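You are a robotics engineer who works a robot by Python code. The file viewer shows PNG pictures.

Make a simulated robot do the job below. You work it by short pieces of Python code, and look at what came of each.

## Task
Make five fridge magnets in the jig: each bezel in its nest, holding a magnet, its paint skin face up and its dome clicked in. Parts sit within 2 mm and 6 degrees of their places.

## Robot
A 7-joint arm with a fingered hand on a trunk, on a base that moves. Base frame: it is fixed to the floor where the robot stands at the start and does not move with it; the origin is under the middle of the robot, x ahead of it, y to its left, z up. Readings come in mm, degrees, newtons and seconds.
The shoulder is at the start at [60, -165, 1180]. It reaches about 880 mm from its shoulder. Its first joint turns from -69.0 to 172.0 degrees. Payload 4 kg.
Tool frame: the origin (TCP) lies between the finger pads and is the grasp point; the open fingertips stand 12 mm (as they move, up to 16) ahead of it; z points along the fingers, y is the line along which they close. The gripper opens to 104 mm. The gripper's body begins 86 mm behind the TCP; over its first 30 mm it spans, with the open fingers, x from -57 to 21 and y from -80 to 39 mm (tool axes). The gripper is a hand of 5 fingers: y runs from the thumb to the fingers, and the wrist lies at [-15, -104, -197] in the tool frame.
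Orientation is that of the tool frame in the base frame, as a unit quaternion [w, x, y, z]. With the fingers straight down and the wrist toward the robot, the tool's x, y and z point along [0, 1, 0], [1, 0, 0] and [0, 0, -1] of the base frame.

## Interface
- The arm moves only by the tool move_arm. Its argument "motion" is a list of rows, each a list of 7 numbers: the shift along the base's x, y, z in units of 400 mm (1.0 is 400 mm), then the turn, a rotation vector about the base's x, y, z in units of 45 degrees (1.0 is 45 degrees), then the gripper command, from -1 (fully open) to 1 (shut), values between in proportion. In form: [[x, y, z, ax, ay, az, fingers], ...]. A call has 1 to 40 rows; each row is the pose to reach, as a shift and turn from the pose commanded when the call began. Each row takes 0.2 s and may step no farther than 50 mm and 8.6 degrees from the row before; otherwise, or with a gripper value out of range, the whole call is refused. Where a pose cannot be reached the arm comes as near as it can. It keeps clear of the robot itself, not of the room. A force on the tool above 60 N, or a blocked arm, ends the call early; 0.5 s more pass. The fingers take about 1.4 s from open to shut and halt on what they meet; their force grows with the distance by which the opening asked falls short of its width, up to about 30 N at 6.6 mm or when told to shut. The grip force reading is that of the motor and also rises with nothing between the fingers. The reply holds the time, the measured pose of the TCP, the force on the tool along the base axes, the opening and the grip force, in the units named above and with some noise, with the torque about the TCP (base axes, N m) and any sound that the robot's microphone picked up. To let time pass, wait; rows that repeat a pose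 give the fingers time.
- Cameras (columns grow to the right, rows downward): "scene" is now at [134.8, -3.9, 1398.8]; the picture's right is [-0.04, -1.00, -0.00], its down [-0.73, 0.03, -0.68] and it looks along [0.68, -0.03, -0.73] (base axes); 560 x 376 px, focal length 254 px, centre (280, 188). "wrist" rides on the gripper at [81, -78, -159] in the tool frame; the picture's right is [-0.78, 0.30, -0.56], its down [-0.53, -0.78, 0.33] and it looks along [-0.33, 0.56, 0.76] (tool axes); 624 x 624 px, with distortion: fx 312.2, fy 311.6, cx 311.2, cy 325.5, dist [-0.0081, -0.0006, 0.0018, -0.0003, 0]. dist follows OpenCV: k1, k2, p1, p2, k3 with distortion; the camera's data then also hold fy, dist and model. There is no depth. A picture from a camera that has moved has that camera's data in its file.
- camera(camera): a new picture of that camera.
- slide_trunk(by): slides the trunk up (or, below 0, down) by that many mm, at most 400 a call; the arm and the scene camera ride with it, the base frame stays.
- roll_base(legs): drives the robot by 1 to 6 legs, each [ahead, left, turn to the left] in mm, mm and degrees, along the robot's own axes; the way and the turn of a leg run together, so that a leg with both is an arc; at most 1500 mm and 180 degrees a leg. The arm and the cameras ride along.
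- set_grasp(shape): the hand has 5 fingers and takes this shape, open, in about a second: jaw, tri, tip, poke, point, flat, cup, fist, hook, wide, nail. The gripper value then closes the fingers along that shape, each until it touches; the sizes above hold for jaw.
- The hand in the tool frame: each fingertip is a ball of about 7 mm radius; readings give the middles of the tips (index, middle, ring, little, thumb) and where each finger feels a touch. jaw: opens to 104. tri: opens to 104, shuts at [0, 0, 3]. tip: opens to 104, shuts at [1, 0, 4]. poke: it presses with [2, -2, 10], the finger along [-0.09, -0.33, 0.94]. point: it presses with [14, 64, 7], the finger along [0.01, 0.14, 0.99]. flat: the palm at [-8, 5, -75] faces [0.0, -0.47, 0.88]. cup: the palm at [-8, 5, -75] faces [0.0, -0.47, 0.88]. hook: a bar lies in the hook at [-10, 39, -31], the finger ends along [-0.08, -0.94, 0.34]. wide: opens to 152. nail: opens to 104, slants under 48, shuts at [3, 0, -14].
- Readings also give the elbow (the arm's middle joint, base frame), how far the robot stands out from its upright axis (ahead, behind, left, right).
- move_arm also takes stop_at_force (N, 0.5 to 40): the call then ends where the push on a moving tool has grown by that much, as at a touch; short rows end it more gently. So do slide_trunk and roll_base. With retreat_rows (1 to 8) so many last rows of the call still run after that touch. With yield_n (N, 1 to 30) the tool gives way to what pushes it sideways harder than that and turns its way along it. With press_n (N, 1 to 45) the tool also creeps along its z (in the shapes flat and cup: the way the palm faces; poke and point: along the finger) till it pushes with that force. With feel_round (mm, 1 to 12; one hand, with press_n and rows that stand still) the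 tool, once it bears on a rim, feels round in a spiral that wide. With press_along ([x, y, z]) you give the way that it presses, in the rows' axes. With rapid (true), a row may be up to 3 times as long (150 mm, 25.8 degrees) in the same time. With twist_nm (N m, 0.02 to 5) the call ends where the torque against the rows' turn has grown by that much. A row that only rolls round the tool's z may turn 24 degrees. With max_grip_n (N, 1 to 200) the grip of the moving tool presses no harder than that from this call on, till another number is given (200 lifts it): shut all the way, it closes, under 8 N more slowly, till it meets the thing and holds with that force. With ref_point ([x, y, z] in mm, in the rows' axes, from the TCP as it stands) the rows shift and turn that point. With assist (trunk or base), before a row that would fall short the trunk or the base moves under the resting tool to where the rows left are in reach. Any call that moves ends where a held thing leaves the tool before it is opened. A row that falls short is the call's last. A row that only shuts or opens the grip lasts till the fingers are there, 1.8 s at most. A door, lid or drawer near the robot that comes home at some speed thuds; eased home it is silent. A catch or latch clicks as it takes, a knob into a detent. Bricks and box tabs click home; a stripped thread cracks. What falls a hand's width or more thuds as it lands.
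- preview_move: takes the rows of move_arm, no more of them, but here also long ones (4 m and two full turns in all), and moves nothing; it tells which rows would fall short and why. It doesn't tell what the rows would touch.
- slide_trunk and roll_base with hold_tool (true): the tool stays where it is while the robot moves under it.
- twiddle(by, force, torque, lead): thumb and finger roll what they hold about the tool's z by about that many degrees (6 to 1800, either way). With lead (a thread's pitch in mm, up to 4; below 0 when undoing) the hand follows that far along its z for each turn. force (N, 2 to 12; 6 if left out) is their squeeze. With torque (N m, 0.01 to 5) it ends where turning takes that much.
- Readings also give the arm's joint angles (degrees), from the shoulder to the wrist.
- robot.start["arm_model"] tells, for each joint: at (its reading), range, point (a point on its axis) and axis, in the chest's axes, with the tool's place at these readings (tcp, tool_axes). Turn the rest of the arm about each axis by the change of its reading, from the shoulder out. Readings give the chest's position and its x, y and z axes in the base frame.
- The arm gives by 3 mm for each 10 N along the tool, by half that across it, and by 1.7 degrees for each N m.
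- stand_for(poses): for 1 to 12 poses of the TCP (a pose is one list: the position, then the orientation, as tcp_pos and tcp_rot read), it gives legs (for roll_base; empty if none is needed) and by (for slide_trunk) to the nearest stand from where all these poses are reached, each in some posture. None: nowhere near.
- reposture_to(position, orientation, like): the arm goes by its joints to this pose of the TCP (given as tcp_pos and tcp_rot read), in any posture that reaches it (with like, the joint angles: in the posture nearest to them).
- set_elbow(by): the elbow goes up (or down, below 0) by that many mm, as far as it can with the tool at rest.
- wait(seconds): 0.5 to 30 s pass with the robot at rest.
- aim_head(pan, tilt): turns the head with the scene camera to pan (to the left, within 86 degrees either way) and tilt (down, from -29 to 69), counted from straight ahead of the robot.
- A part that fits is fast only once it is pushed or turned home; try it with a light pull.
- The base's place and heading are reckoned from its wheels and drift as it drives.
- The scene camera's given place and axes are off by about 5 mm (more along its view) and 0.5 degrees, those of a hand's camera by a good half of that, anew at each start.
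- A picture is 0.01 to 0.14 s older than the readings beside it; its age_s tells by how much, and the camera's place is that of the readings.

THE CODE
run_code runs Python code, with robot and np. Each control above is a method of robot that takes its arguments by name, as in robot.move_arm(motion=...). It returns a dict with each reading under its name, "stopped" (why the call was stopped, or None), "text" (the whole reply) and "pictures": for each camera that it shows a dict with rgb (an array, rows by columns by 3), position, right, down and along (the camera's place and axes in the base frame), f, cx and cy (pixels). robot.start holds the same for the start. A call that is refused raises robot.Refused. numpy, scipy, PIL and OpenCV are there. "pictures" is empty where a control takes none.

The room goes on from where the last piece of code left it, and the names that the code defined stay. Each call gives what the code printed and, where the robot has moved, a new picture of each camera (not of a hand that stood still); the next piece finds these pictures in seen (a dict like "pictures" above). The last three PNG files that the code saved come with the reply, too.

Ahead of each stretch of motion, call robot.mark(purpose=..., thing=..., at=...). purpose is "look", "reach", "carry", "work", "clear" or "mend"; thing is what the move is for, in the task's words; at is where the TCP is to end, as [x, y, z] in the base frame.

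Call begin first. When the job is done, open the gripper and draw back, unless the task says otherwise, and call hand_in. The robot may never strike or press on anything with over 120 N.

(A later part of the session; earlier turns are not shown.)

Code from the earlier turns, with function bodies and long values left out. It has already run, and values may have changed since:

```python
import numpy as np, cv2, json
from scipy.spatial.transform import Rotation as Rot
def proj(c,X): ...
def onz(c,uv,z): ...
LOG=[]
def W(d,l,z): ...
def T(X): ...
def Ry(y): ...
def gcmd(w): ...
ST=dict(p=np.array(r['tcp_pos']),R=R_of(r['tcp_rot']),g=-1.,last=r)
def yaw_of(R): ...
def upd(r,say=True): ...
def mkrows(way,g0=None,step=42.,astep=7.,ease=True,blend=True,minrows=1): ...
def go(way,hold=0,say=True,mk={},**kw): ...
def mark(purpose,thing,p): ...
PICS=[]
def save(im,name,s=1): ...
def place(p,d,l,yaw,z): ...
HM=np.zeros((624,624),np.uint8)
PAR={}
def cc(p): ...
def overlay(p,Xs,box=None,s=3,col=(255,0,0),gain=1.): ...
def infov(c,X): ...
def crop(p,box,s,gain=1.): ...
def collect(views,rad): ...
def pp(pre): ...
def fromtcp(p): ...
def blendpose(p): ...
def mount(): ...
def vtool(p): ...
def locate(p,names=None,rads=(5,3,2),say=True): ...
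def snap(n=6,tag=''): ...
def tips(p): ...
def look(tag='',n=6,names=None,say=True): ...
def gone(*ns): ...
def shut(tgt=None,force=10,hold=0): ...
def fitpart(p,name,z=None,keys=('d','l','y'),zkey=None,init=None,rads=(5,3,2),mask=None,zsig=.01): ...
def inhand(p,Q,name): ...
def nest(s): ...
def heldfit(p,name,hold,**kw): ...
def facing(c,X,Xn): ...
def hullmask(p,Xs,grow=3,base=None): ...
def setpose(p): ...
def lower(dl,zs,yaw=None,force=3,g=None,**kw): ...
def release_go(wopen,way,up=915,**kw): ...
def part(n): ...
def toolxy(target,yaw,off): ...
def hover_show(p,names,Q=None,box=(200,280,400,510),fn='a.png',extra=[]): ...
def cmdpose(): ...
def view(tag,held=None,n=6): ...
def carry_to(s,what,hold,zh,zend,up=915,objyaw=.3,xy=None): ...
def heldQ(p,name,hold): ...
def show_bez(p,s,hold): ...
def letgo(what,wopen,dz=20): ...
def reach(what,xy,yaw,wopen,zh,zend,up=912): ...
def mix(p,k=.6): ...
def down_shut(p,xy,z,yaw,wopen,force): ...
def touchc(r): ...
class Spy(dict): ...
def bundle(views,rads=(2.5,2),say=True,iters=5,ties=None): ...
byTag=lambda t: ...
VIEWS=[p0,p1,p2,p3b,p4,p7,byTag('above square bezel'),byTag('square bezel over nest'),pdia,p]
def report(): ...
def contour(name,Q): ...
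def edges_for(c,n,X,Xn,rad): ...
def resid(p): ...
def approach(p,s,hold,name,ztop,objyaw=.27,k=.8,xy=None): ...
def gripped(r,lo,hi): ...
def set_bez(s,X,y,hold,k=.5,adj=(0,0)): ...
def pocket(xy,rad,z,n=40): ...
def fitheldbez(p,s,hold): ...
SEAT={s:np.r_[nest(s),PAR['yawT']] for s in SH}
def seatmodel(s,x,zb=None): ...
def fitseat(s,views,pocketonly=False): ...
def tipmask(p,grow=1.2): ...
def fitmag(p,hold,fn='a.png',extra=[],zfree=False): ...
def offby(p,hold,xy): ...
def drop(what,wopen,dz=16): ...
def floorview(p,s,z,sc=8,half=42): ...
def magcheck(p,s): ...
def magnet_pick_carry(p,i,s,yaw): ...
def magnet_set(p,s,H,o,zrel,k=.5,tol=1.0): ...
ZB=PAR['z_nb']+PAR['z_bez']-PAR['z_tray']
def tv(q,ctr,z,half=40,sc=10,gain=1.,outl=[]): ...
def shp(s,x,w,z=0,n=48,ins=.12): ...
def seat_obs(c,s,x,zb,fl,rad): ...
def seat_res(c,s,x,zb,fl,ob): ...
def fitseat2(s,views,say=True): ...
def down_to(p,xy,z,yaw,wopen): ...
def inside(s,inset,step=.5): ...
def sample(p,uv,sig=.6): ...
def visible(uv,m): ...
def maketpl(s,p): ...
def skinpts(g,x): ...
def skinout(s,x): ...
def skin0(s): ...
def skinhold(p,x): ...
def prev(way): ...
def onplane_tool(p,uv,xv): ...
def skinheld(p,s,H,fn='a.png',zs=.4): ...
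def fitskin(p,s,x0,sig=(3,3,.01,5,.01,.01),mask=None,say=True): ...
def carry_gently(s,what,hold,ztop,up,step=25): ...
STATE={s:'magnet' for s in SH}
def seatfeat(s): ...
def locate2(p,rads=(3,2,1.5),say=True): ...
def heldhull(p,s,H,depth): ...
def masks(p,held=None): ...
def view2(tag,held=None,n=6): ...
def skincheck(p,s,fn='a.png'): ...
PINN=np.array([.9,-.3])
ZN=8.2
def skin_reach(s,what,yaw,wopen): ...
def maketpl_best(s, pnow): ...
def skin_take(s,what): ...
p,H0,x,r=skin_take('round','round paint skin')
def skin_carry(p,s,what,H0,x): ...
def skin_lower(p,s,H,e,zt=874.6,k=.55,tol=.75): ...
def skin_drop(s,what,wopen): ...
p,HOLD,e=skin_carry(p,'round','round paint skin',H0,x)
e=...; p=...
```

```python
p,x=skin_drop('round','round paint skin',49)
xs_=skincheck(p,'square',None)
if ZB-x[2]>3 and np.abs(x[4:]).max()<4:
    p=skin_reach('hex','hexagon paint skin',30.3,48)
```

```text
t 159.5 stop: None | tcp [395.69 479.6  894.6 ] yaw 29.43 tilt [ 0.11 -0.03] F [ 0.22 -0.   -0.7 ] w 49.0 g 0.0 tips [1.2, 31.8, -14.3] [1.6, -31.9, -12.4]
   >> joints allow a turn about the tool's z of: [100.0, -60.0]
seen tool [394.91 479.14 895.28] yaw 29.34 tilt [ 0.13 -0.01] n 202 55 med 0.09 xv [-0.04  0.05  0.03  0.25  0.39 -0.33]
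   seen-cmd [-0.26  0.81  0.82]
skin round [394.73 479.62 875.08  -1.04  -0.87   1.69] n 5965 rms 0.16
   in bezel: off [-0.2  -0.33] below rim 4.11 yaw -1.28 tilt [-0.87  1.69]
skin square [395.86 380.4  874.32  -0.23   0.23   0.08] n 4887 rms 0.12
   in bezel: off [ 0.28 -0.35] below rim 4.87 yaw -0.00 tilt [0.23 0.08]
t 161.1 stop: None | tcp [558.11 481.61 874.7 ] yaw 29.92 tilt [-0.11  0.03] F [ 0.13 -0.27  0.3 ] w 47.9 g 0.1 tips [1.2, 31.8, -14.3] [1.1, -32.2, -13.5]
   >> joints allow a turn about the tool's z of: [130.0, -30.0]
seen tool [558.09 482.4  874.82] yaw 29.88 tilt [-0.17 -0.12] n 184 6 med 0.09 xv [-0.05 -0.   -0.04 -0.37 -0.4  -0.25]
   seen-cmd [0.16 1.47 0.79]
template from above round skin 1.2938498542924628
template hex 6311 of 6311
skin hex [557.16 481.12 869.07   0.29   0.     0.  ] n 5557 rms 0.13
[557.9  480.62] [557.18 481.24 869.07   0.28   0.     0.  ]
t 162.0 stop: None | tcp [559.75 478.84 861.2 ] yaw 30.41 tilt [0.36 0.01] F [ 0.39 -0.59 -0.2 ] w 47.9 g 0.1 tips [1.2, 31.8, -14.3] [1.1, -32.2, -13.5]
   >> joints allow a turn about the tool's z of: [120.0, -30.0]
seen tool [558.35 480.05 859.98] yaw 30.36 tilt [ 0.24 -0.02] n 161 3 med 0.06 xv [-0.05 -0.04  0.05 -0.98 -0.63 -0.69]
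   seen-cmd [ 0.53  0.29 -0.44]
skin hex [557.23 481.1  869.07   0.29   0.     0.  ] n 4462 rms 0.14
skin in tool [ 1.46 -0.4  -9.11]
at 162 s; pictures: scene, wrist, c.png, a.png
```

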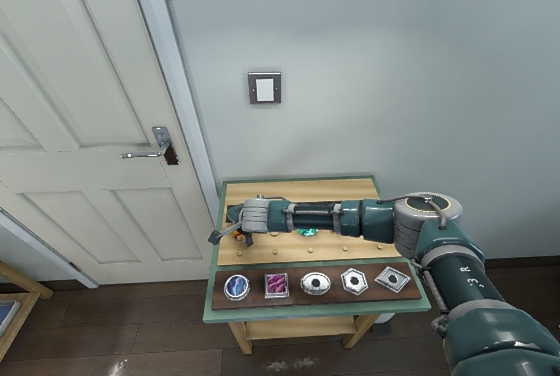

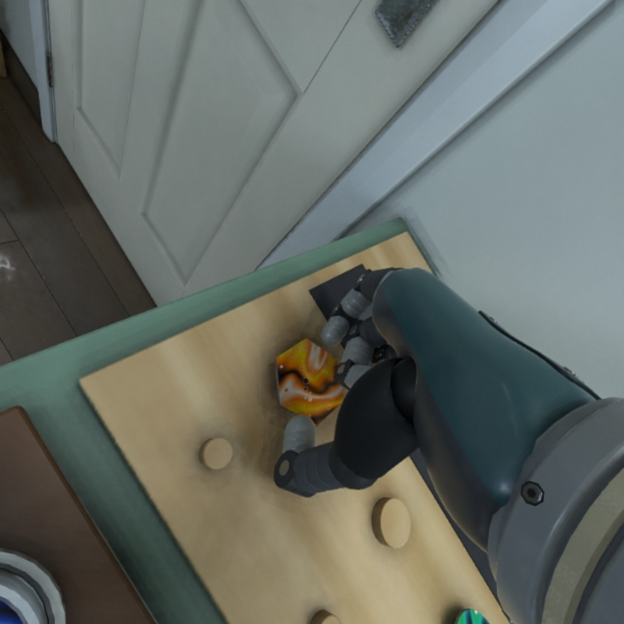

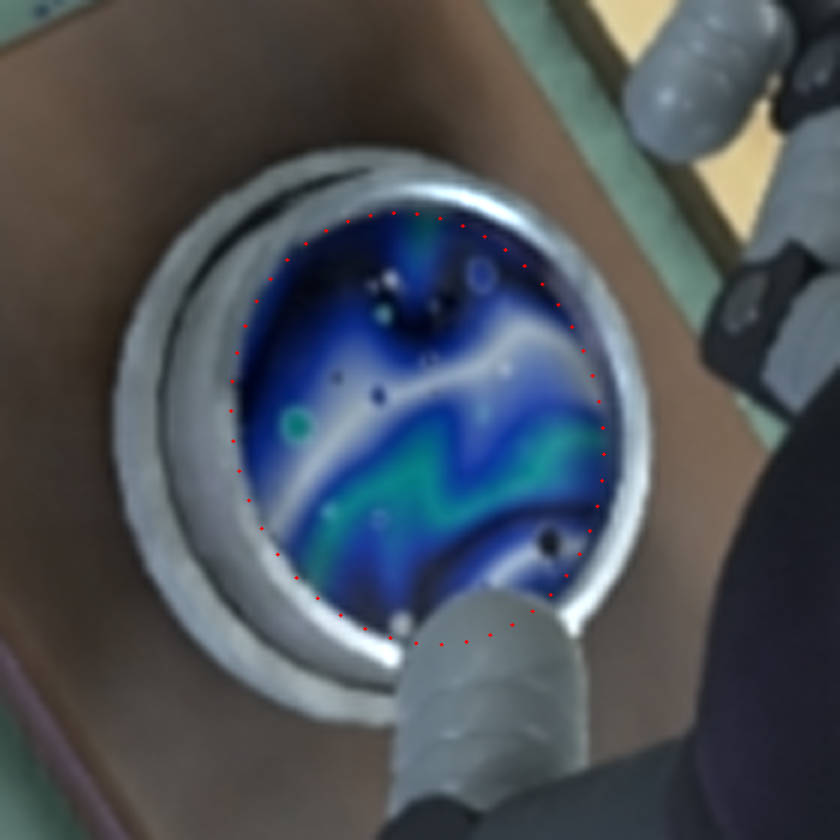

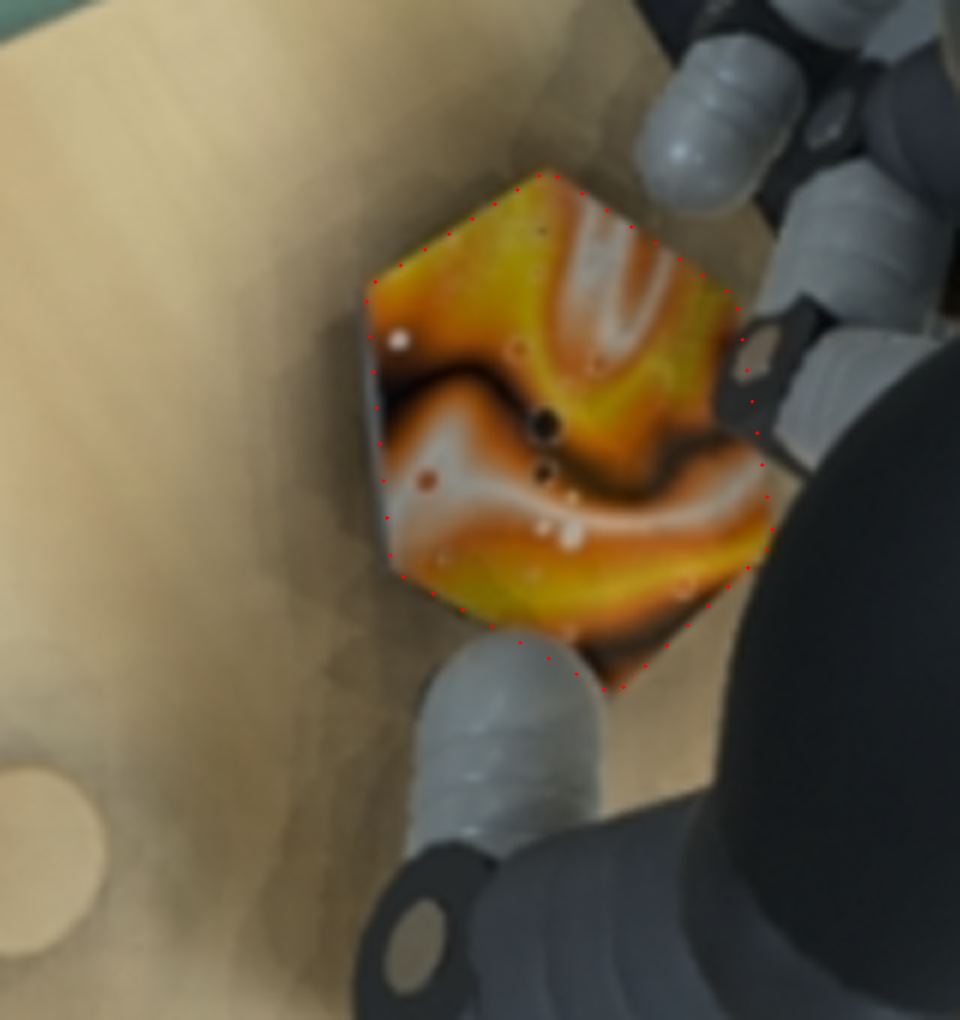

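```python
def skin_take(p,s,what):
    x=fitskin(p,s,skin0(s),mask=p['mask2'],say=False);t,Rm=vtool(p);h=Rm.T@(W(*x[:3])-t);err=h-[.6,-.2,-ZN]
    tgt=None
    if abs(err[2])>.5 or np.linalg.norm(err[:2])>1.5: tgt=T(t+Rm@(err*[.6,.6,.85]));setpose(p)
    r=shut(tgt,5);gone('skin_'+s)
    H=(np.array([.5,-.3,-ZN]),PAR['yawT']-yaw_of(ST['R']))
    pg=view2('gripped %s skin'%s,(s,H,(0,-2)))
    x=fitskin(pg,s,skin0(s),sig=(3,3,.3,5,3,3),mask=HM|tipmask(pg,1.5));H=skinhold(pg,x);print('hold',H)
    if not (-9.6<H[0][2]<-7.2 and gripped(r,36,52)): return pg,H,x,None
    n=toolxy(SEAT[s][:2],SEAT[s][2]-H[1],H[0]);mark('carry',what,(n[0],n[1],874.5))
    r=upd(robot.move_arm(motion=[[0.,0,z/400,0,0,0,1.] for z in(3,10,18,23)]))
    p=view2('%s skin lifted'%s,(s,H,(0,-2)));x,e=skinheld(p,s,H,fn='b.png',zs=.6)
    ok=r['stopped'] is None and abs(x[4:]).max()<6 and np.linalg.norm(skinhold(p,x)[0]-H[0])<1.3
    return p,H,x,(r if ok else None)
def skin_all(p,s,what):
    p,H0,x,r=skin_take(p,s,what)
    if r is None: print('HALT after take');return p,H0,None
    p,H,e=skin_carry(p,s,what,H0,x)
    if p is None or np.linalg.norm(e[:2])>4: print('HALT after carry');return p,H,e
    p,e=skin_lower(p,s,H,e);return p,H,e
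p,HOLD,e=skin_all(p,'hex','hexagon paint skin')
```

```text
t 163.5 stop: None | tcp [557.97 481.21 862.1 ] yaw 30.41 tilt [0.36 0.01] F [0.5  0.57 1.2 ] w 39.9 g 4.6 tips [1.3, 27.4, -12.7] [1.9, -28.3, -14.4]
   >> touch: [[-3.3, 23.5, -7.1], -, -, -, [-1.9, -22.8, -7.6]]
   >> joints allow a turn about the tool's z of: [120.0, -30.0]
seen tool [557.5  481.23 861.52] yaw 30.33 tilt [ 0.25 -0.03] n 142 4 med 0.07 xv [-0.08  0.04  0.02 -0.25 -0.02 -0.04]
   seen-cmd [ 0.54  0.82 -0.04]
skin hex [557.37 481.48 869.07   0.7   -0.19   0.7 ] n 4101 rms 0.15
hold (array([ 0.26,  0.04, -7.56]), np.float64(-29.63531906411223))
t 164.7 stop: None | tcp [557.44 479.52 884.6 ] yaw 30.41 tilt [0.36 0.01] F [-0.84  0.38 -0.5 ] w 39.9 g 5.0 tips [1.3, 27.4, -12.7] [1.9, -28.3, -14.4]
   >> touch: [[-2.8, 22.6, -6.6], -, -, -, [-2.2, -22.8, -7.6]]
   >> joints allow a turn about the tool's z of: [130.0, -30.0]
seen tool [557.46 480.38 884.36] yaw 30.31 tilt [0.25 0.02] n 190 8 med 0.09 xv [-0.01 -0.08  0.04 -0.4  -0.63  0.18]
   seen-cmd [ 0.53  0.01 -0.33]
skin hex [557.4  480.69 891.8    0.6   -1.03   0.63] n 4107 rms 0.13
   moved in hand [ 0.04  0.02  0.02 -0.06 -1.03  0.63] | off [161.23 300.55  -0.37]
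t 167.0 stop: stopped in row 10: the held thing left the tool; the commanded pose is now the measured one | tcp [454.86 288.68 883.5 ] yaw 30.98 tilt [-0.19  0.18] F [0.05 0.13 0.5 ] w 23.4 g 0.0 tips [3.5, 15.9, -13.2] [1.7, -20.1, -14.8]
   >> joints allow a turn about the tool's z of: [130.0, -30.0]
   >> stopped in row 10: the held thing left the tool; the commanded pose is now the measured one
HALT after carry
at 167 s; pictures: scene, wrist, b.png
```

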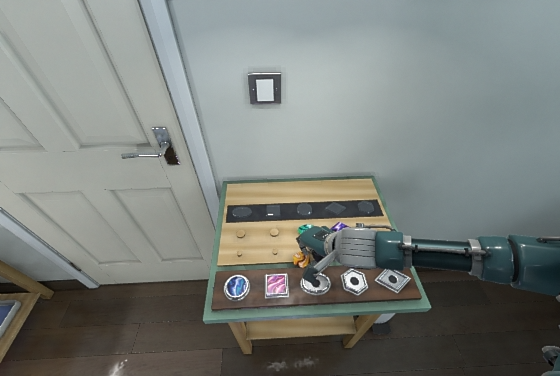

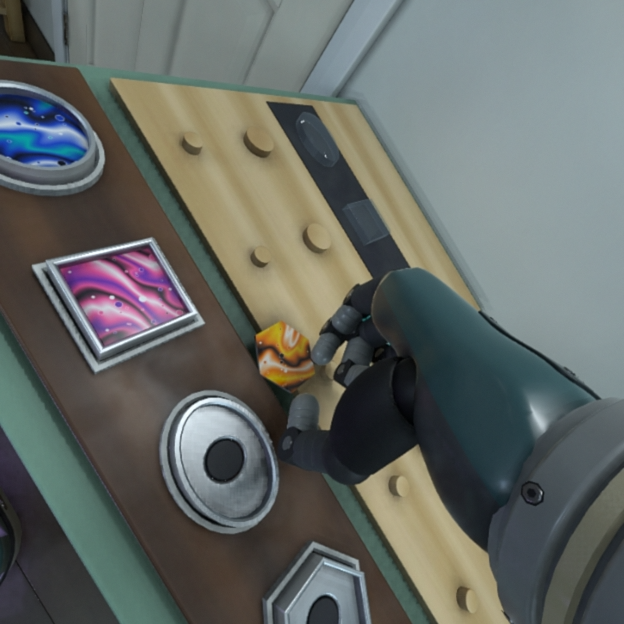

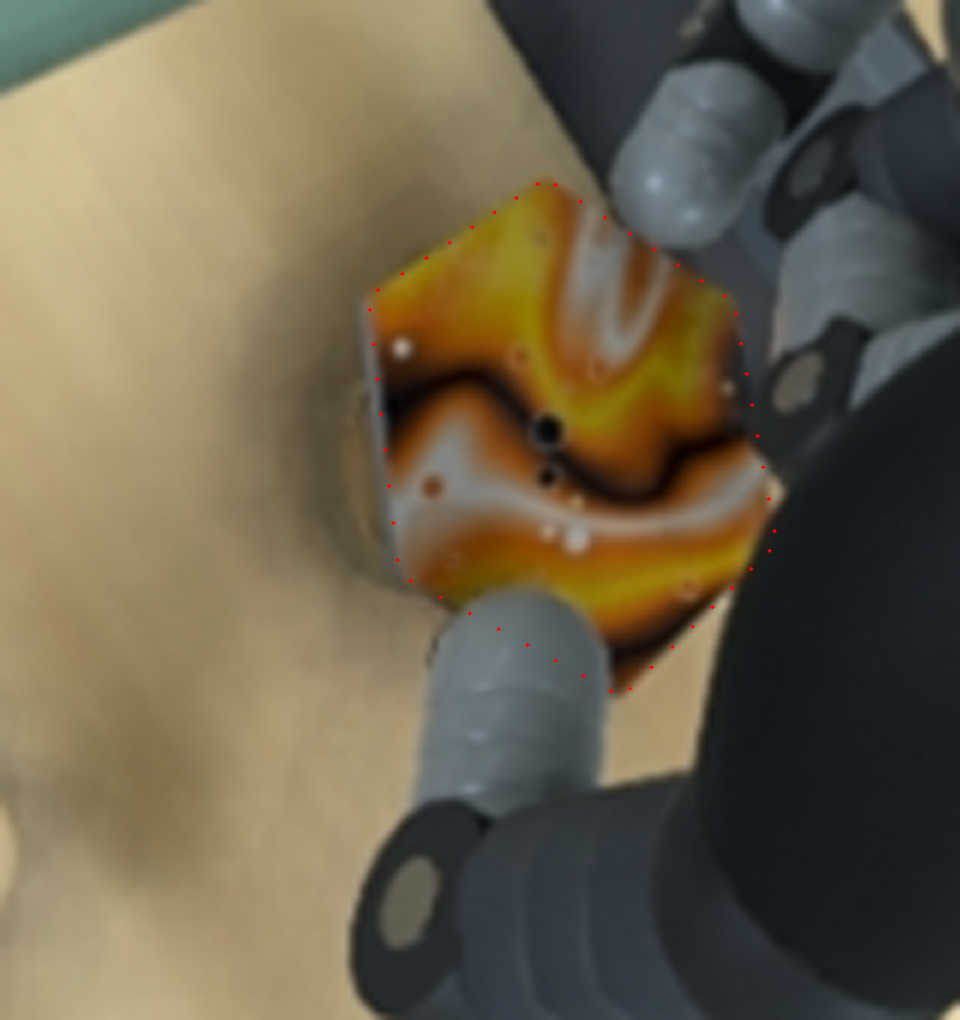

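```python
for r_ in LOG[-4:]: print(r_['time'],r_['joint angles'],r_['elbow'],r_['chest position'],r_['fingertips'][1:4])
p=view2('hex skin dropped',n=10)
c=cc(p);ctr=T(onz(c,(285,356),861)[0]);print(ctr)
best=[]
for y0 in range(-30,31,10):
    x=fitskin(p,'hex',[ctr[0],ctr[1],861,y0,0,0],sig=(5,5,2,10,5,5),mask=p['mask2'])
save(crop(p,(230,300,340,420),8,1.3),'a.png')
```

```text
162.0 [67.6, 18.4, -98.7, 86.8, 36.1, -49.4, 58.4] [381.9, -40.3, 1153.7] [170.5, 344.9, 1282.3] [[-7.7, -3.6, -46.6], [-24.9, -7.0, -54.8], [-36.7, -9.1, -62.6]]
163.5 [67.7, 18.4, -98.6, 87.1, 36.1, -49.7, 58.5] [383.2, -36.5, 1155.4] [170.6, 345.0, 1282.3] [[-9.1, -3.7, -52.8], [-24.4, -7.2, -61.0], [-36.0, -8.1, -66.8]]
164.7 [69.5, 19.3, -97.5, 89.8, 38.0, -52.0, 57.9] [382.9, -45.9, 1167.8] [170.6, 344.9, 1282.3] [[-9.0, -2.9, -56.5], [-25.3, -5.1, -63.1], [-37.1, -5.5, -69.0]]
167.0 [67.0, 55.5, -101.9, 119.2, 30.0, -44.8, 56.6] [206.9, -151.7, 1199.5] [170.4, 344.2, 1282.6] [[-9.4, -3.7, -46.7], [-25.8, -7.7, -55.8], [-36.9, -8.0, -61.5]]
seen tool [454.03 287.5  884.21] yaw 30.79 tilt [-0.08  0.15] n 355 125 med 0.15 xv [-0.02  0.09  0.06  0.45  0.68 -0.27]
   seen-cmd [1.91 0.39 0.  ]
[466.93 307.21 861.  ]
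skin hex [471.54 305.88 858.91 -13.48 -13.26 -12.39] n 5714 rms 0.50
skin hex [467.47 308.65 863.2    1.88   0.31   5.84] n 6171 rms 0.14
skin hex [467.47 308.65 863.21   1.88   0.31   5.84] n 6168 rms 0.14
skin hex [467.45 308.65 863.24   1.89   0.3    5.83] n 6159 rms 0.14
skin hex [467.45 308.65 863.24   1.89   0.3    5.83] n 6159 rms 0.14
skin hex [467.45 308.65 863.23   1.9    0.34   5.83] n 6171 rms 0.14
skin hex [467.98 304.25 861.5   18.48   6.72  -3.06] n 5957 rms 0.63
at 168 s; pictures: scene, wrist, a.png
```

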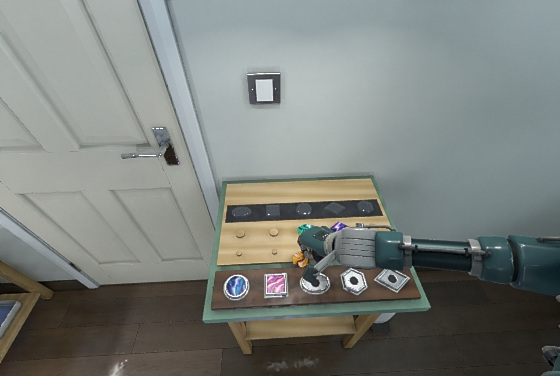

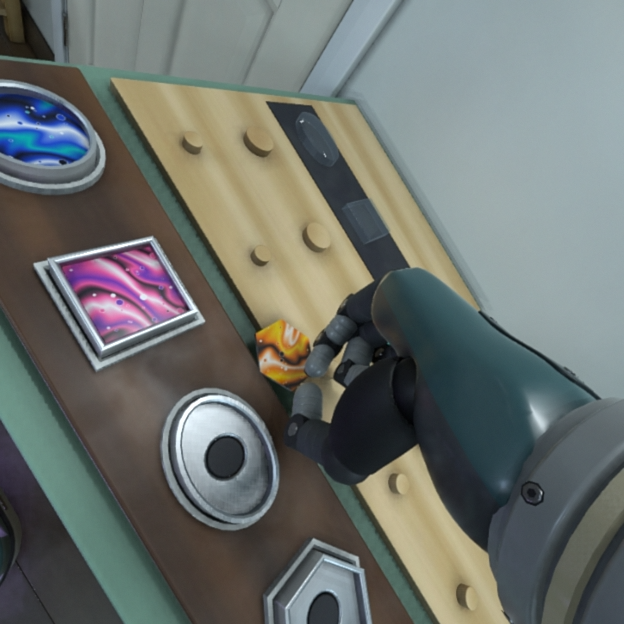

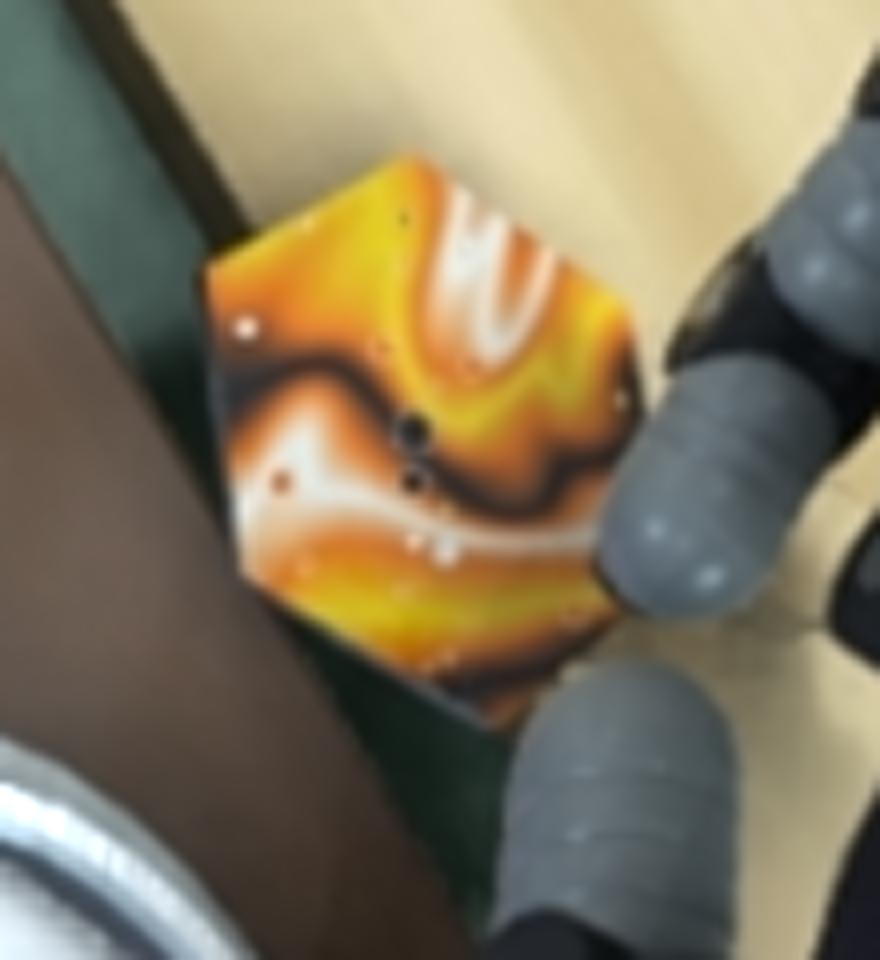

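```python
import inspect
p=view2('hex fallen again')
xh=fitskin(p,'hex',[467.45,308.65,863.23,1.89,0.3,5.83],sig=(3,3,2,5,10,10),mask=p['mask2'])
from PIL import Image
Image.fromarray(np.clip(p['rgb'],0,255).astype(np.uint8)).resize((1248,1248)).save('a.png')
sc=robot.camera(camera='scene')['pictures']['scene']
Image.fromarray(sc['rgb']).resize((1680,1128),Image.BICUBIC).save('b.png')
print({k:round(v,2) for k,v in PAR.items()})
```

```text
seen tool [454.03 287.5  884.2 ] yaw 30.79 tilt [-0.08  0.15] n 355 125 med 0.15 xv [-0.02  0.09  0.06  0.44  0.69 -0.27]
   seen-cmd [1.92 0.39 0.  ]
skin hex [467.21 308.66 863.63   1.91   0.29   5.96] n 6157 rms 0.14
{'c0': -0.05, 'c1': -0.17, 'c2': -0.22, 'c3': 0.9, 'c4': -0.21, 'c5': -0.06, 'yawT': 0.28, 'z_nest': 869.3, 'z_skin': 869.07, 'z_mag': 871.38, 'z_tray': 859.0, 'z_mat': 860.25, 'r_mag': 9.8, 'mat_d': 637.67, 'mat_l': 281.59, 'mat_a': 249.87, 'mat_b': 35.33, 'tray_d': 617.98, 'tray_l': 281.5, 'tray_a': 259.71, 'tray_b': 154.72, 'nw': 3.67, 'nest_round_d': 395.22, 'nest_round_l': 480.41, 'nest_round_a': 32.27, 'nest_round_b': 34.0, 'mag0_d': 492.22, 'mag0_l': 480.9, 'nest_square_d': 395.7, 'nest_square_l': 380.42, 'nest_square_a': 29.61, 'nest_square_b': 31.0, 'mag1_d': 492.7, 'mag1_l': 380.92, 'nest_oval_d': 396.16, 'nest_oval_l': 280.43, 'nest_oval_a': 38.38, 'nest_oval_b': 28.28, 'mag2_d': 493.19, 'mag2_l': 280.91, 'nest_hex_d': 396.61, 'nest_hex_l': 180.43, 'nest_hex_a': 30.81, 'nest_hex_b': 32.0, 'mag3_d': 493.67, 'mag3_l': 180.91, 'nest_dia_d': 397.11, 'nest_dia_l': 80.42, 'nest_dia_a': 47.9, 'nest_dia_b': 35.24, 'mag4_d': 494.16, 'mag4_l': 80.91, 'skin_hex_d': 557.18, 'skin_hex_l': 481.24, 'skin_hex_y': 0.28, 'skin_hex_a': 22.58, 'skin_hex_b': 22.5, 'skin_round_d': 557.67, 'skin_round_l': 381.22, 'skin_round_y':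 0.28, 'skin_round_a': 23.92, 'skin_round_b': 24.25, 'skin_oval_d': 558.15, 'skin_oval_l': 281.22, 'skin_oval_y': 0.28, 'skin_oval_a': 29.86, 'skin_oval_b': 19.88, 'skin_dia_d': 558.63, 'skin_dia_l': 181.22, 'skin_dia_y': 0.28, 'skin_dia_a': 33.79, 'skin_dia_b': 24.88, 'skin_square_d': 559.13, 'skin_square_l': 81.22, 'skin_square_y': 0.28, 'skin_square_a': 21.39, 'skin_square_b': 21.6, 'z_bez': 873.62, 'h_dome': 9.53, 'bez_square_d': 722.08, 'bez_square_l': 482.03, 'bez_square_y': 0.28, 'bez_square_a': 25.28, 'bez_square_b': 24.6, 'bez_dia_d': 722.53, 'bez_dia_l': 382.03, 'bez_dia_y': 0.28, 'bez_dia_a': 40.6, 'bez_dia_b': 29.88, 'bez_oval_d': 723.05, 'bez_oval_l': 282.01, 'bez_oval_y': 0.28, 'bez_oval_a': 33.77, 'bez_oval_b': 23.84, 'bez_round_d': 723.57, 'bez_round_l': 182.02, 'bez_round_y': 0.28, 'bez_round_a': 27.83, 'bez_round_b': 27.3, 'bez_hex_d': 724.01, 'bez_hex_l': 82.02, 'bez_hex_y': 0.28, 'bez_hex_a': 26.47, 'bez_hex_b': 25.8, 'dome_oval_d': 637.23, 'dome_oval_l': 481.62, 'dome_oval_y': 0.28, 'dome_oval_a': 29.84, 'dome_oval_b': 19.89, 'dome_square_d': 637.73, 'dome_square_l': 381.62, 'dome_square_y': 0.28, 'dome_square_a': 21.33, 'dome_square_b': 21.6, 'dome_round_d': 638.18, 'dome_round_l': 281.61, 'dome_round_y': 0.28, 'dome_round_a': 23.89, 'dome_round_b': 24.25, 'dome_dia_d': 638.65, 'dome_dia_l': 181.64, 'dome_dia_y': 0.28, 'dome_dia_a': 33.78, 'dome_dia_b': 24.87, 'dome_hex_d': 639.12, 'dome_hex_l': 81.6, 'dome_hex_y': 0.28, 'dome_hex_a': 22.48, 'dome_hex_b': 22.5, 'jig_d': 395.96, 'jig_l': 280.68, 'jig_a': 259.74, 'jig_b': 47.96, 'z_jig': 862.95, 'z_nb': 864.57}
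at 168 s; pictures: scene, wrist, a.png, b.png
```

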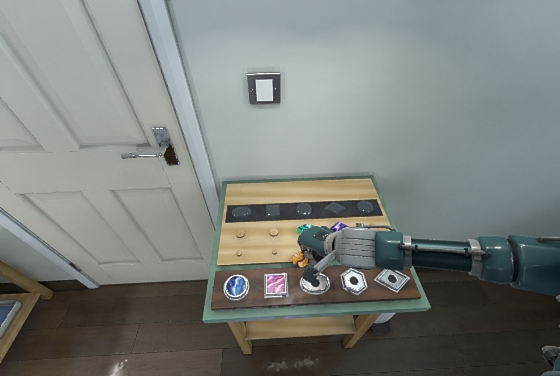

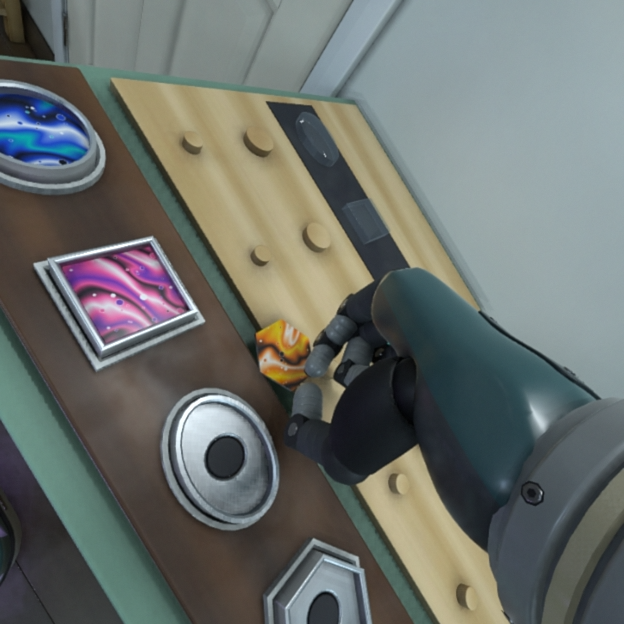

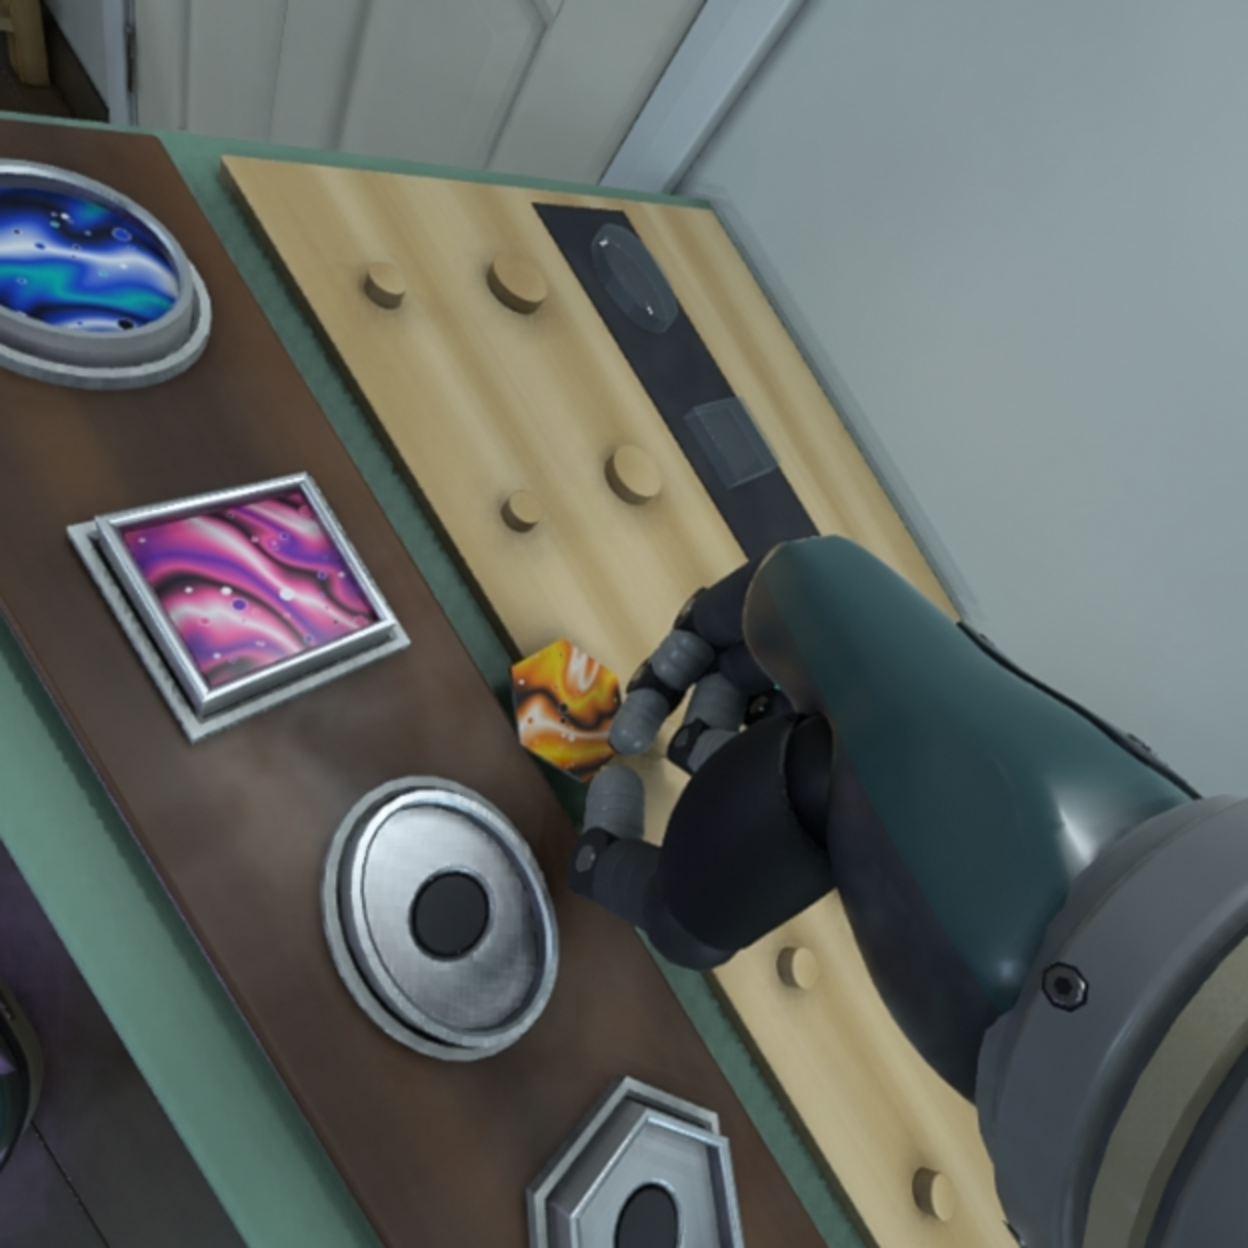

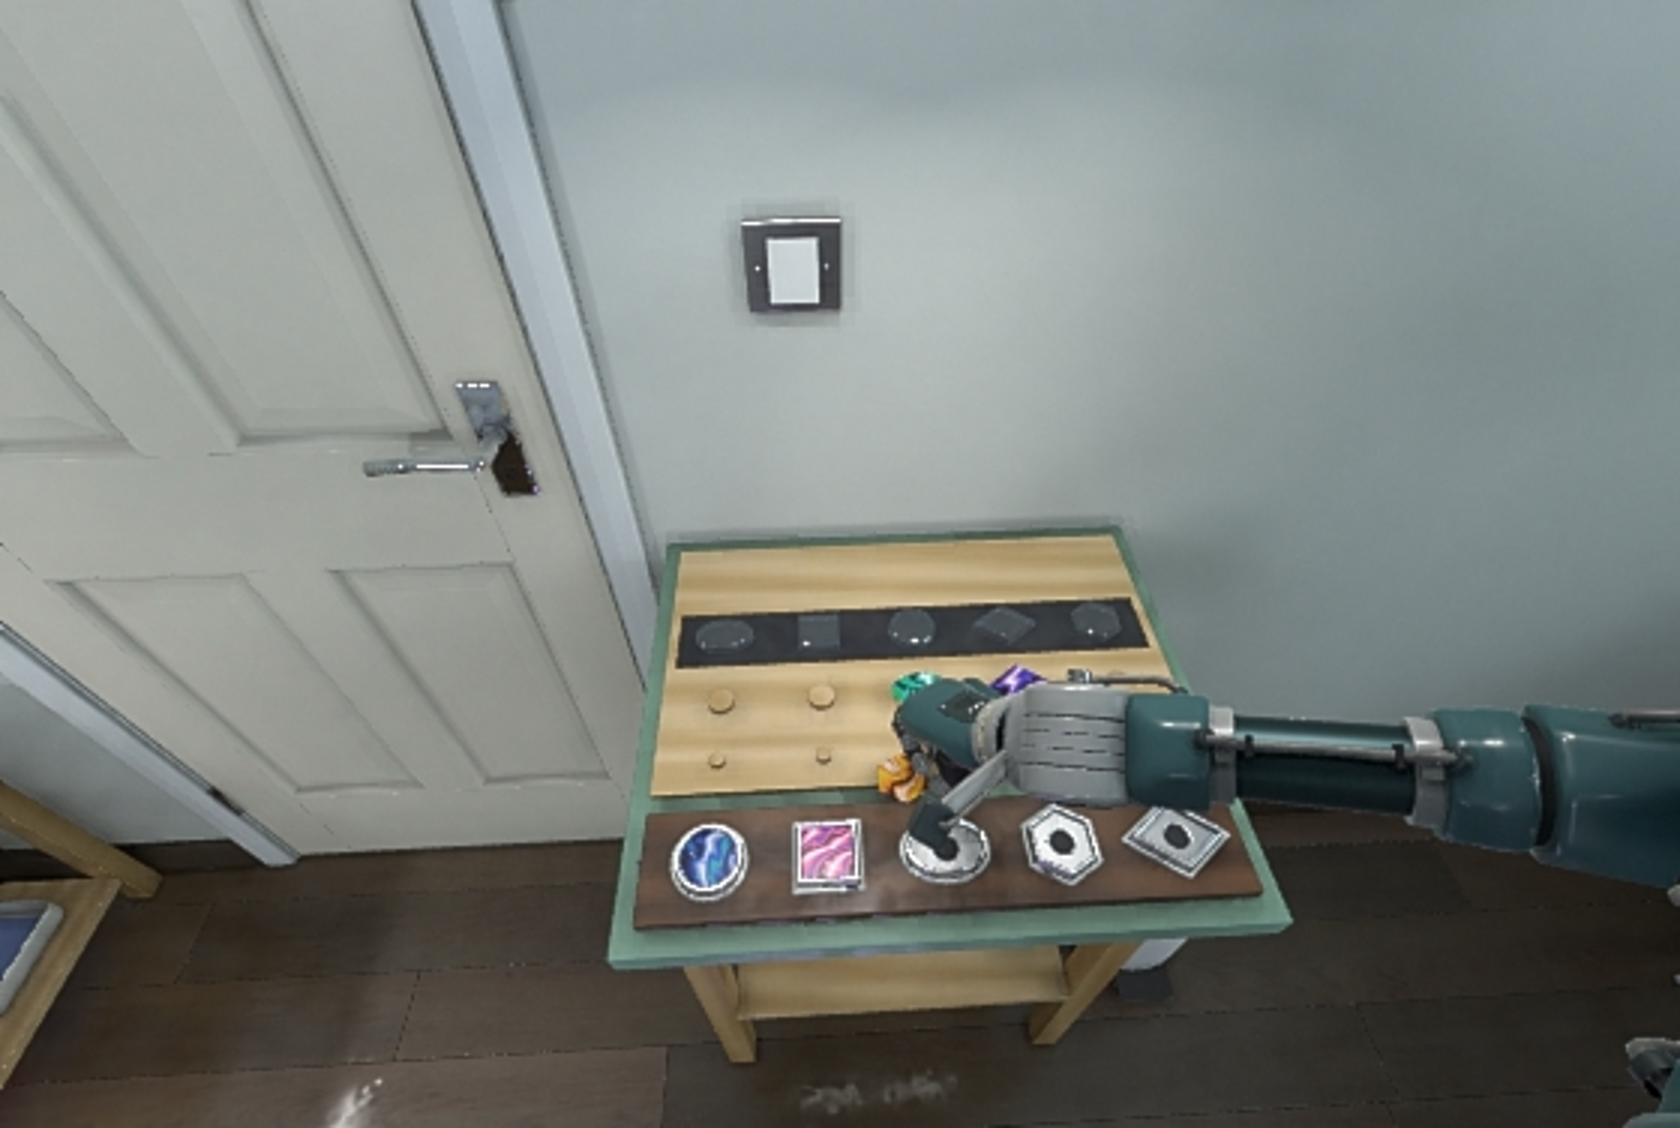

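```python
for r in LOG[-32:]:
    f=r['fingertips']
    print(r['time'],r['shape'],np.round(T(r['tcp_pos']),1),'w',r['width'],'g',r['gripper_force'],f[0],f[4],'touch',r.get('touch') and (r['touch'][0],r['touch'][4]),'F',r['wrist_force'],r['stopped'], 'j',r['joint angles'][-3:])
ST['p']=cmdpose()
print(prev([((467.3,308.7,880),91.9),((467.3,308.7,854),91.9),((467.3,308.7,885),91.9),((396.2,180.2,885),91),((396.2,180.2,874),91)]))
```

```text
117.9 tip [496.1  82.  887.9] w 33.0 g 0.0 [0.4, 24.0, 4.3] [-0.2, -24.9, 3.6] touch None F [-0.6, -0.9, 0.2] None j [35.7, -37.9, 60.7]
120.2 tip [493.7  81.4 873. ] w 14.3 g 5.9 [1.2, 13.0, 3.5] [0.0, -15.8, 3.3] touch ([0.0, 10.0, 4.4], [-2.0, -9.4, 3.1]) F [-0.8, 0.4, -0.1] None j [33.1, -36.2, 64.1]
121.8 tip [395.6  82.  891. ] w 12.7 g 3.4 [-0.4, 14.5, 4.6] [1.2, -14.7, 3.3] touch ([-1.0, 10.3, 3.8], [-0.2, -8.7, 2.5]) F [0.2, -0.2, -0.4] None j [21.2, -38.5, 71.4]
122.7 tip [395.6  82.2 885.7] w 13.3 g 4.3 [0.4, 14.8, 3.3] [0.1, -15.8, 2.5] touch ([-0.9, 9.7, 3.8], [-0.6, -10.2, 2.9]) F [0.3, 0.5, -0.9] None j [20.5, -38.3, 72.1]
124.6 tip [394.8  82.7 902.3] w 25.9 g 0.1 [1.1, 14.9, 2.7] [0.1, -16.0, 1.7] touch None F [0.1, -0.4, 0.2] None j [23.9, -39.4, 69.2]
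126.5 tip [559.   81.2 885. ] w 53.5 g 0.0 [0.0, 34.9, 3.4] [-0.1, -35.8, 3.2] touch None F [0.8, -0.6, -0.2] None j [42.4, -37.9, 57.7]
127.4 tip [560.8  81.2 873.1] w 50.7 g 0.0 [0.4, 32.5, 3.9] [0.1, -33.3, 3.0] touch None F [0.2, 0.4, 0.5] None j [40.9, -37.2, 58.7]
128.9 tip [560.3  81.7 872.2] w 40.1 g 4.5 [0.2, 26.1, 4.6] [-0.1, -28.1, 2.9] touch ([-0.2, 20.9, 3.8], [0.1, -22.1, 4.2]) F [0.3, -0.2, 1.1] None j [40.7, -37.2, 58.9]
130.9 tip [462.2 256.8 904.2] w 22.2 g 0.1 [-0.1, 18.4, 3.9] [0.1, -18.9, 2.6] touch None F [0.2, -0.1, -0.2] stopped in row 8: the held thing left the tool; the commanded pose is now the measured one j [23.7, -69.5, 86.4]
132.4 nail [463.5 257.8 904.7] w 93.9 g 0.2 [0.2, 51.0, 4.9] [-0.1, -58.1, 2.0] touch None F [0.4, -0.4, 1.1] None j [23.7, -69.5, 86.3]
137.2 nail [474.  241.9 879. ] w 60.3 g 0.0 [-0.4, 36.7, -3.6] [0.0, -37.5, -6.0] touch None F [-0.5, -0.3, -0.3] None j [122.3, -50.2, -82.3]
138.9 nail [476.  241.1 867.3] w 51.3 g 4.7 [0.6, 29.3, -11.8] [0.3, -31.1, -11.0] touch None F [0.1, -0.6, -0.1] None j [121.3, -49.6, -82.5]
139.8 nail [475.1 243.2 859.4] w 49.7 g 0.0 [1.0, 32.3, -12.7] [0.7, -32.2, -14.0] touch None F [0.6, -0.1, 0.6] None j [121.3, -49.2, -83.1]
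141.6 nail [476.4 242.1 853. ] w 49.0 g 0.1 [1.0, 32.3, -12.7] [0.7, -32.2, -14.0] touch ([3.8, 29.4, -4.8], [-3.2, -27.3, -5.2]) F [0.0, 1.0, 2.9] None j [121.4, -49.0, -83.9]
142.5 nail [476.5 241.8 852.6] w 36.8 g 4.5 [0.5, 25.3, -13.3] [1.1, -28.1, -14.6] touch ([0.1, 21.1, -6.8], [-2.3, -22.0, -7.7]) F [-0.5, 0.4, 1.9] None j [121.4, -49.0, -84.0]
144.0 nail [475.5 241.8 884.4] w 36.8 g 4.8 [2.0, 25.3, -14.3] [1.0, -26.9, -15.2] touch ([-2.9, 21.1, -7.9], [-1.9, -21.6, -7.1]) F [-0.4, -0.6, 0.3] None j [120.2, -51.0, -80.3]
146.0 nail [398.8 381.6 877.7] w 36.8 g 4.9 [1.4, 24.6, -13.0] [1.0, -26.9, -15.2] touch ([-3.7, 20.9, -8.1], [-1.8, -21.6, -6.7]) F [0.7, -0.1, 0.8] None j [88.3, -26.4, -26.5]
146.6 nail [397.2 381.2 873.5] w 36.8 g 5.0 [1.4, 24.6, -13.0] [1.0, -26.9, -15.2] touch ([-3.3, 20.9, -8.1], [-2.7, -22.3, -6.8]) F [0.5, 0.4, 0.2] None j [87.8, -26.1, -26.3]
148.3 nail [396.9 379.9 896.6] w 45.6 g 0.1 [0.7, 30.1, -13.1] [0.8, -30.4, -15.1] touch None F [0.1, -0.6, 0.0] None j [88.4, -28.1, -25.0]
151.0 nail [559.7 381.8 874.7] w 48.9 g 0.1 [0.6, 30.6, -13.2] [0.9, -31.7, -14.1] touch None F [0.0, 0.0, 1.0] None j [40.9, -44.3, 54.5]
152.0 nail [557.4 380.3 860.5] w 48.9 g 0.1 [0.6, 30.6, -13.2] [0.9, -31.7, -14.1] touch None F [0.3, -0.8, -0.4] None j [38.3, -43.5, 55.3]
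153.1 nail [557.5 380.2 860.6] w 41.0 g 4.9 [2.3, 28.7, -13.2] [1.6, -29.2, -14.3] touch ([-0.7, 24.2, -6.6], [-0.6, -23.0, -7.5]) F [0.1, 0.2, 0.4] None j [38.3, -43.5, 55.3]
154.3 nail [558.1 381.4 884.8] w 41.0 g 4.6 [2.3, 28.7, -13.2] [1.6, -29.2, -14.3] touch ([-0.5, 24.1, -7.1], [-1.3, -24.2, -6.4]) F [-0.7, 1.1, 0.3] None j [40.7, -45.5, 54.4]
156.3 nail [397.1 480.8 877.9] w 41.0 g 5.1 [2.3, 28.7, -13.2] [1.6, -29.2, -14.3] touch ([-2.3, 24.4, -6.6], [0.0, -24.4, -6.9]) F [-0.1, -0.5, 0.9] None j [19.6, -71.7, 78.0]
157.1 nail [396.1 481.5 875.4] w 41.0 g 4.7 [1.1, 28.6, -14.1] [1.7, -29.5, -15.0] touch ([-0.6, 23.2, -7.6], [-0.4, -24.4, -7.2]) F [-0.3, -0.1, 1.1] None j [19.1, -71.5, 78.0]
157.6 nail [395.7 479.2 874.2] w 41.0 g 5.3 [1.1, 28.6, -14.1] [1.7, -29.5, -15.0] touch ([-1.2, 23.6, -6.9], [0.2, -23.9, -7.1]) F [0.9, -0.1, 0.0] None j [19.0, -71.4, 78.0]
159.5 nail [395.7 479.6 894.6] w 49.0 g 0.0 [1.2, 31.8, -14.3] [1.6, -31.9, -12.4] touch None F [0.2, -0.1, -0.7] None j [21.5, -73.5, 77.3]
161.1 nail [558.1 481.6 874.7] w 47.9 g 0.1 [1.2, 31.8, -14.3] [1.1, -32.2, -13.5] touch None F [0.0, -0.3, 0.3] None j [37.9, -51.2, 58.6]
162.0 nail [559.8 478.8 861.2] w 47.9 g 0.1 [1.2, 31.8, -14.3] [1.1, -32.2, -13.5] touch None F [0.1, -0.7, -0.2] None j [36.1, -49.4, 58.4]
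163.5 nail [558.  481.2 862.1] w 39.9 g 4.6 [1.3, 27.4, -12.7] [1.9, -28.3, -14.4] touch ([-3.3, 23.5, -7.1], [-1.9, -22.8, -7.6]) F [0.7, 0.3, 1.2] None j [36.1, -49.7, 58.5]
164.7 nail [557.4 479.5 884.6] w 39.9 g 5.0 [1.3, 27.4, -12.7] [1.9, -28.3, -14.4] touch ([-2.8, 22.6, -6.6], [-2.2, -22.8, -7.6]) F [-0.6, 0.7, -0.5] None j [38.0, -52.0, 57.9]
167.0 nail [454.9 288.7 883.5] w 23.4 g 0.0 [3.5, 15.9, -13.2] [1.7, -20.1, -14.8] touch None F [0.1, 0.1, 0.5] stopped in row 10: the held thing left the tool; the commanded pose is now the measured one j [30.0, -44.8, 56.6]
every row is in reach
fingertips at the last pose, as now bent (base frame): [[435.0, 0.0, 887.0], [443.0, -15.0, 921.0], [456.0, -24.0, 929.0], [467.0, -30.0, 936.0], [429.0, -17.0, 889.0]]
at 168 s; pictures: scene, wrist
```

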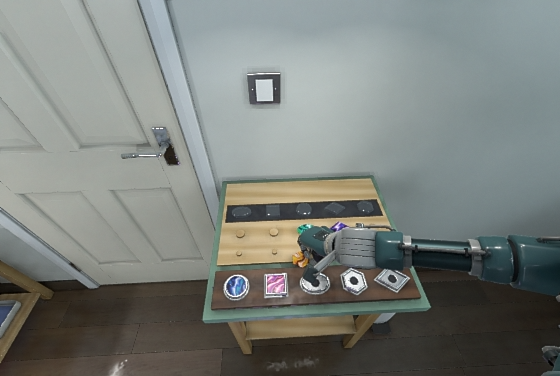

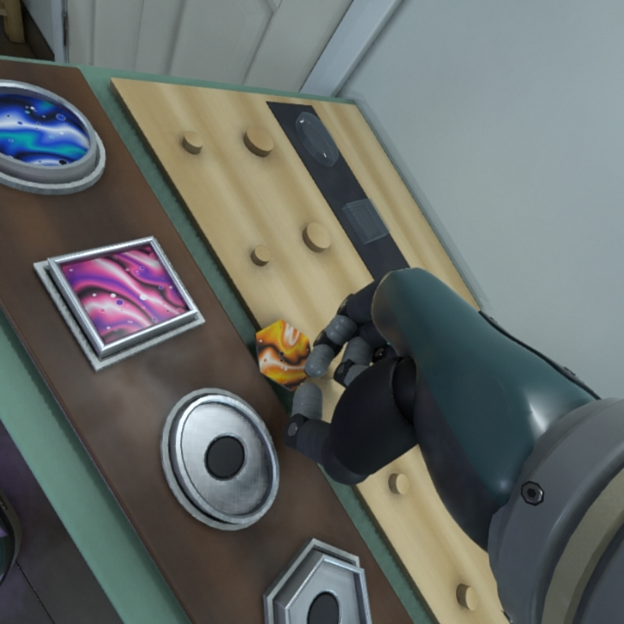

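```python
ZN=8.6
xh=np.array([467.3,308.66,863.45,1.9,0.3,5.9])
Rh=Rot.from_rotvec(np.radians(5.9)*W(0,1,0))*Ry(91.9)
hN=np.array([PINN[0],PINN[1],-ZN])
tH=W(*xh[:3])-Rh.as_matrix()@hN
print(T(tH), T(Rh.as_matrix()[:,2]))
above=T(tH-Rh.as_matrix()[:,2]*13)
mark('mend','hex paint skin',T(tH))
ST['p']=cmdpose()
way=[((above[0],above[1]-2,880),Rot.from_rotvec(np.radians(5)*W(0,1,0))*Ry(84),gcmd(47)),(tuple(above),Rh,gcmd(47))]
print(robot.preview_move(motion=mkrows(way))['text'])
r=go(way,hold=1)
p=view2('above fallen hex')
x=fitskin(p,'hex',xh,sig=(3,3,2,5,10,10),mask=p['mask2']);t,Rm=vtool(p);print('skin in tool',Rm.T@(W(*x[:3])-t))
save(overlay(p,[skinout('hex',x)],box=(195,290,395,500),s=5,gain=1.4),'a.png')
```

```text
[467.3  308.99 854.8 ] [-0.1  -0.   -0.99]
every row is in reach
fingertips at the last pose, as now bent (base frame): [[557.0, 85.0, 881.0], [568.0, 69.0, 914.0], [582.0, 59.0, 920.0], [593.0, 53.0, 926.0], [551.0, 68.0, 883.0]]
t 170.3 stop: None | tcp [468.72 308.72 867.7 ] yaw 91.81 tilt [-5.8  0.6] F [ 0.08 -0.63  0.  ] w 45.2 g 0.0 tips [0.8, 31.0, -14.4] [1.4, -31.1, -13.9]
   >> joints allow a turn about the tool's z of: [20.0, -130.0]
seen tool [469.9  309.14 867.89] yaw 91.75 tilt [-5.79  0.49] n 325 93 med 0.12 xv [-0.13  0.03 -0.    0.17  0.56 -0.03]
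   seen-cmd [-0.18  0.3   0.39]
skin hex [466.86 308.87 863.56   2.01  -0.08   6.04] n 5853 rms 0.13
skin in tool [ 2.6  -0.23  4.63]
at 170 s; pictures: scene, wrist, a.png
```

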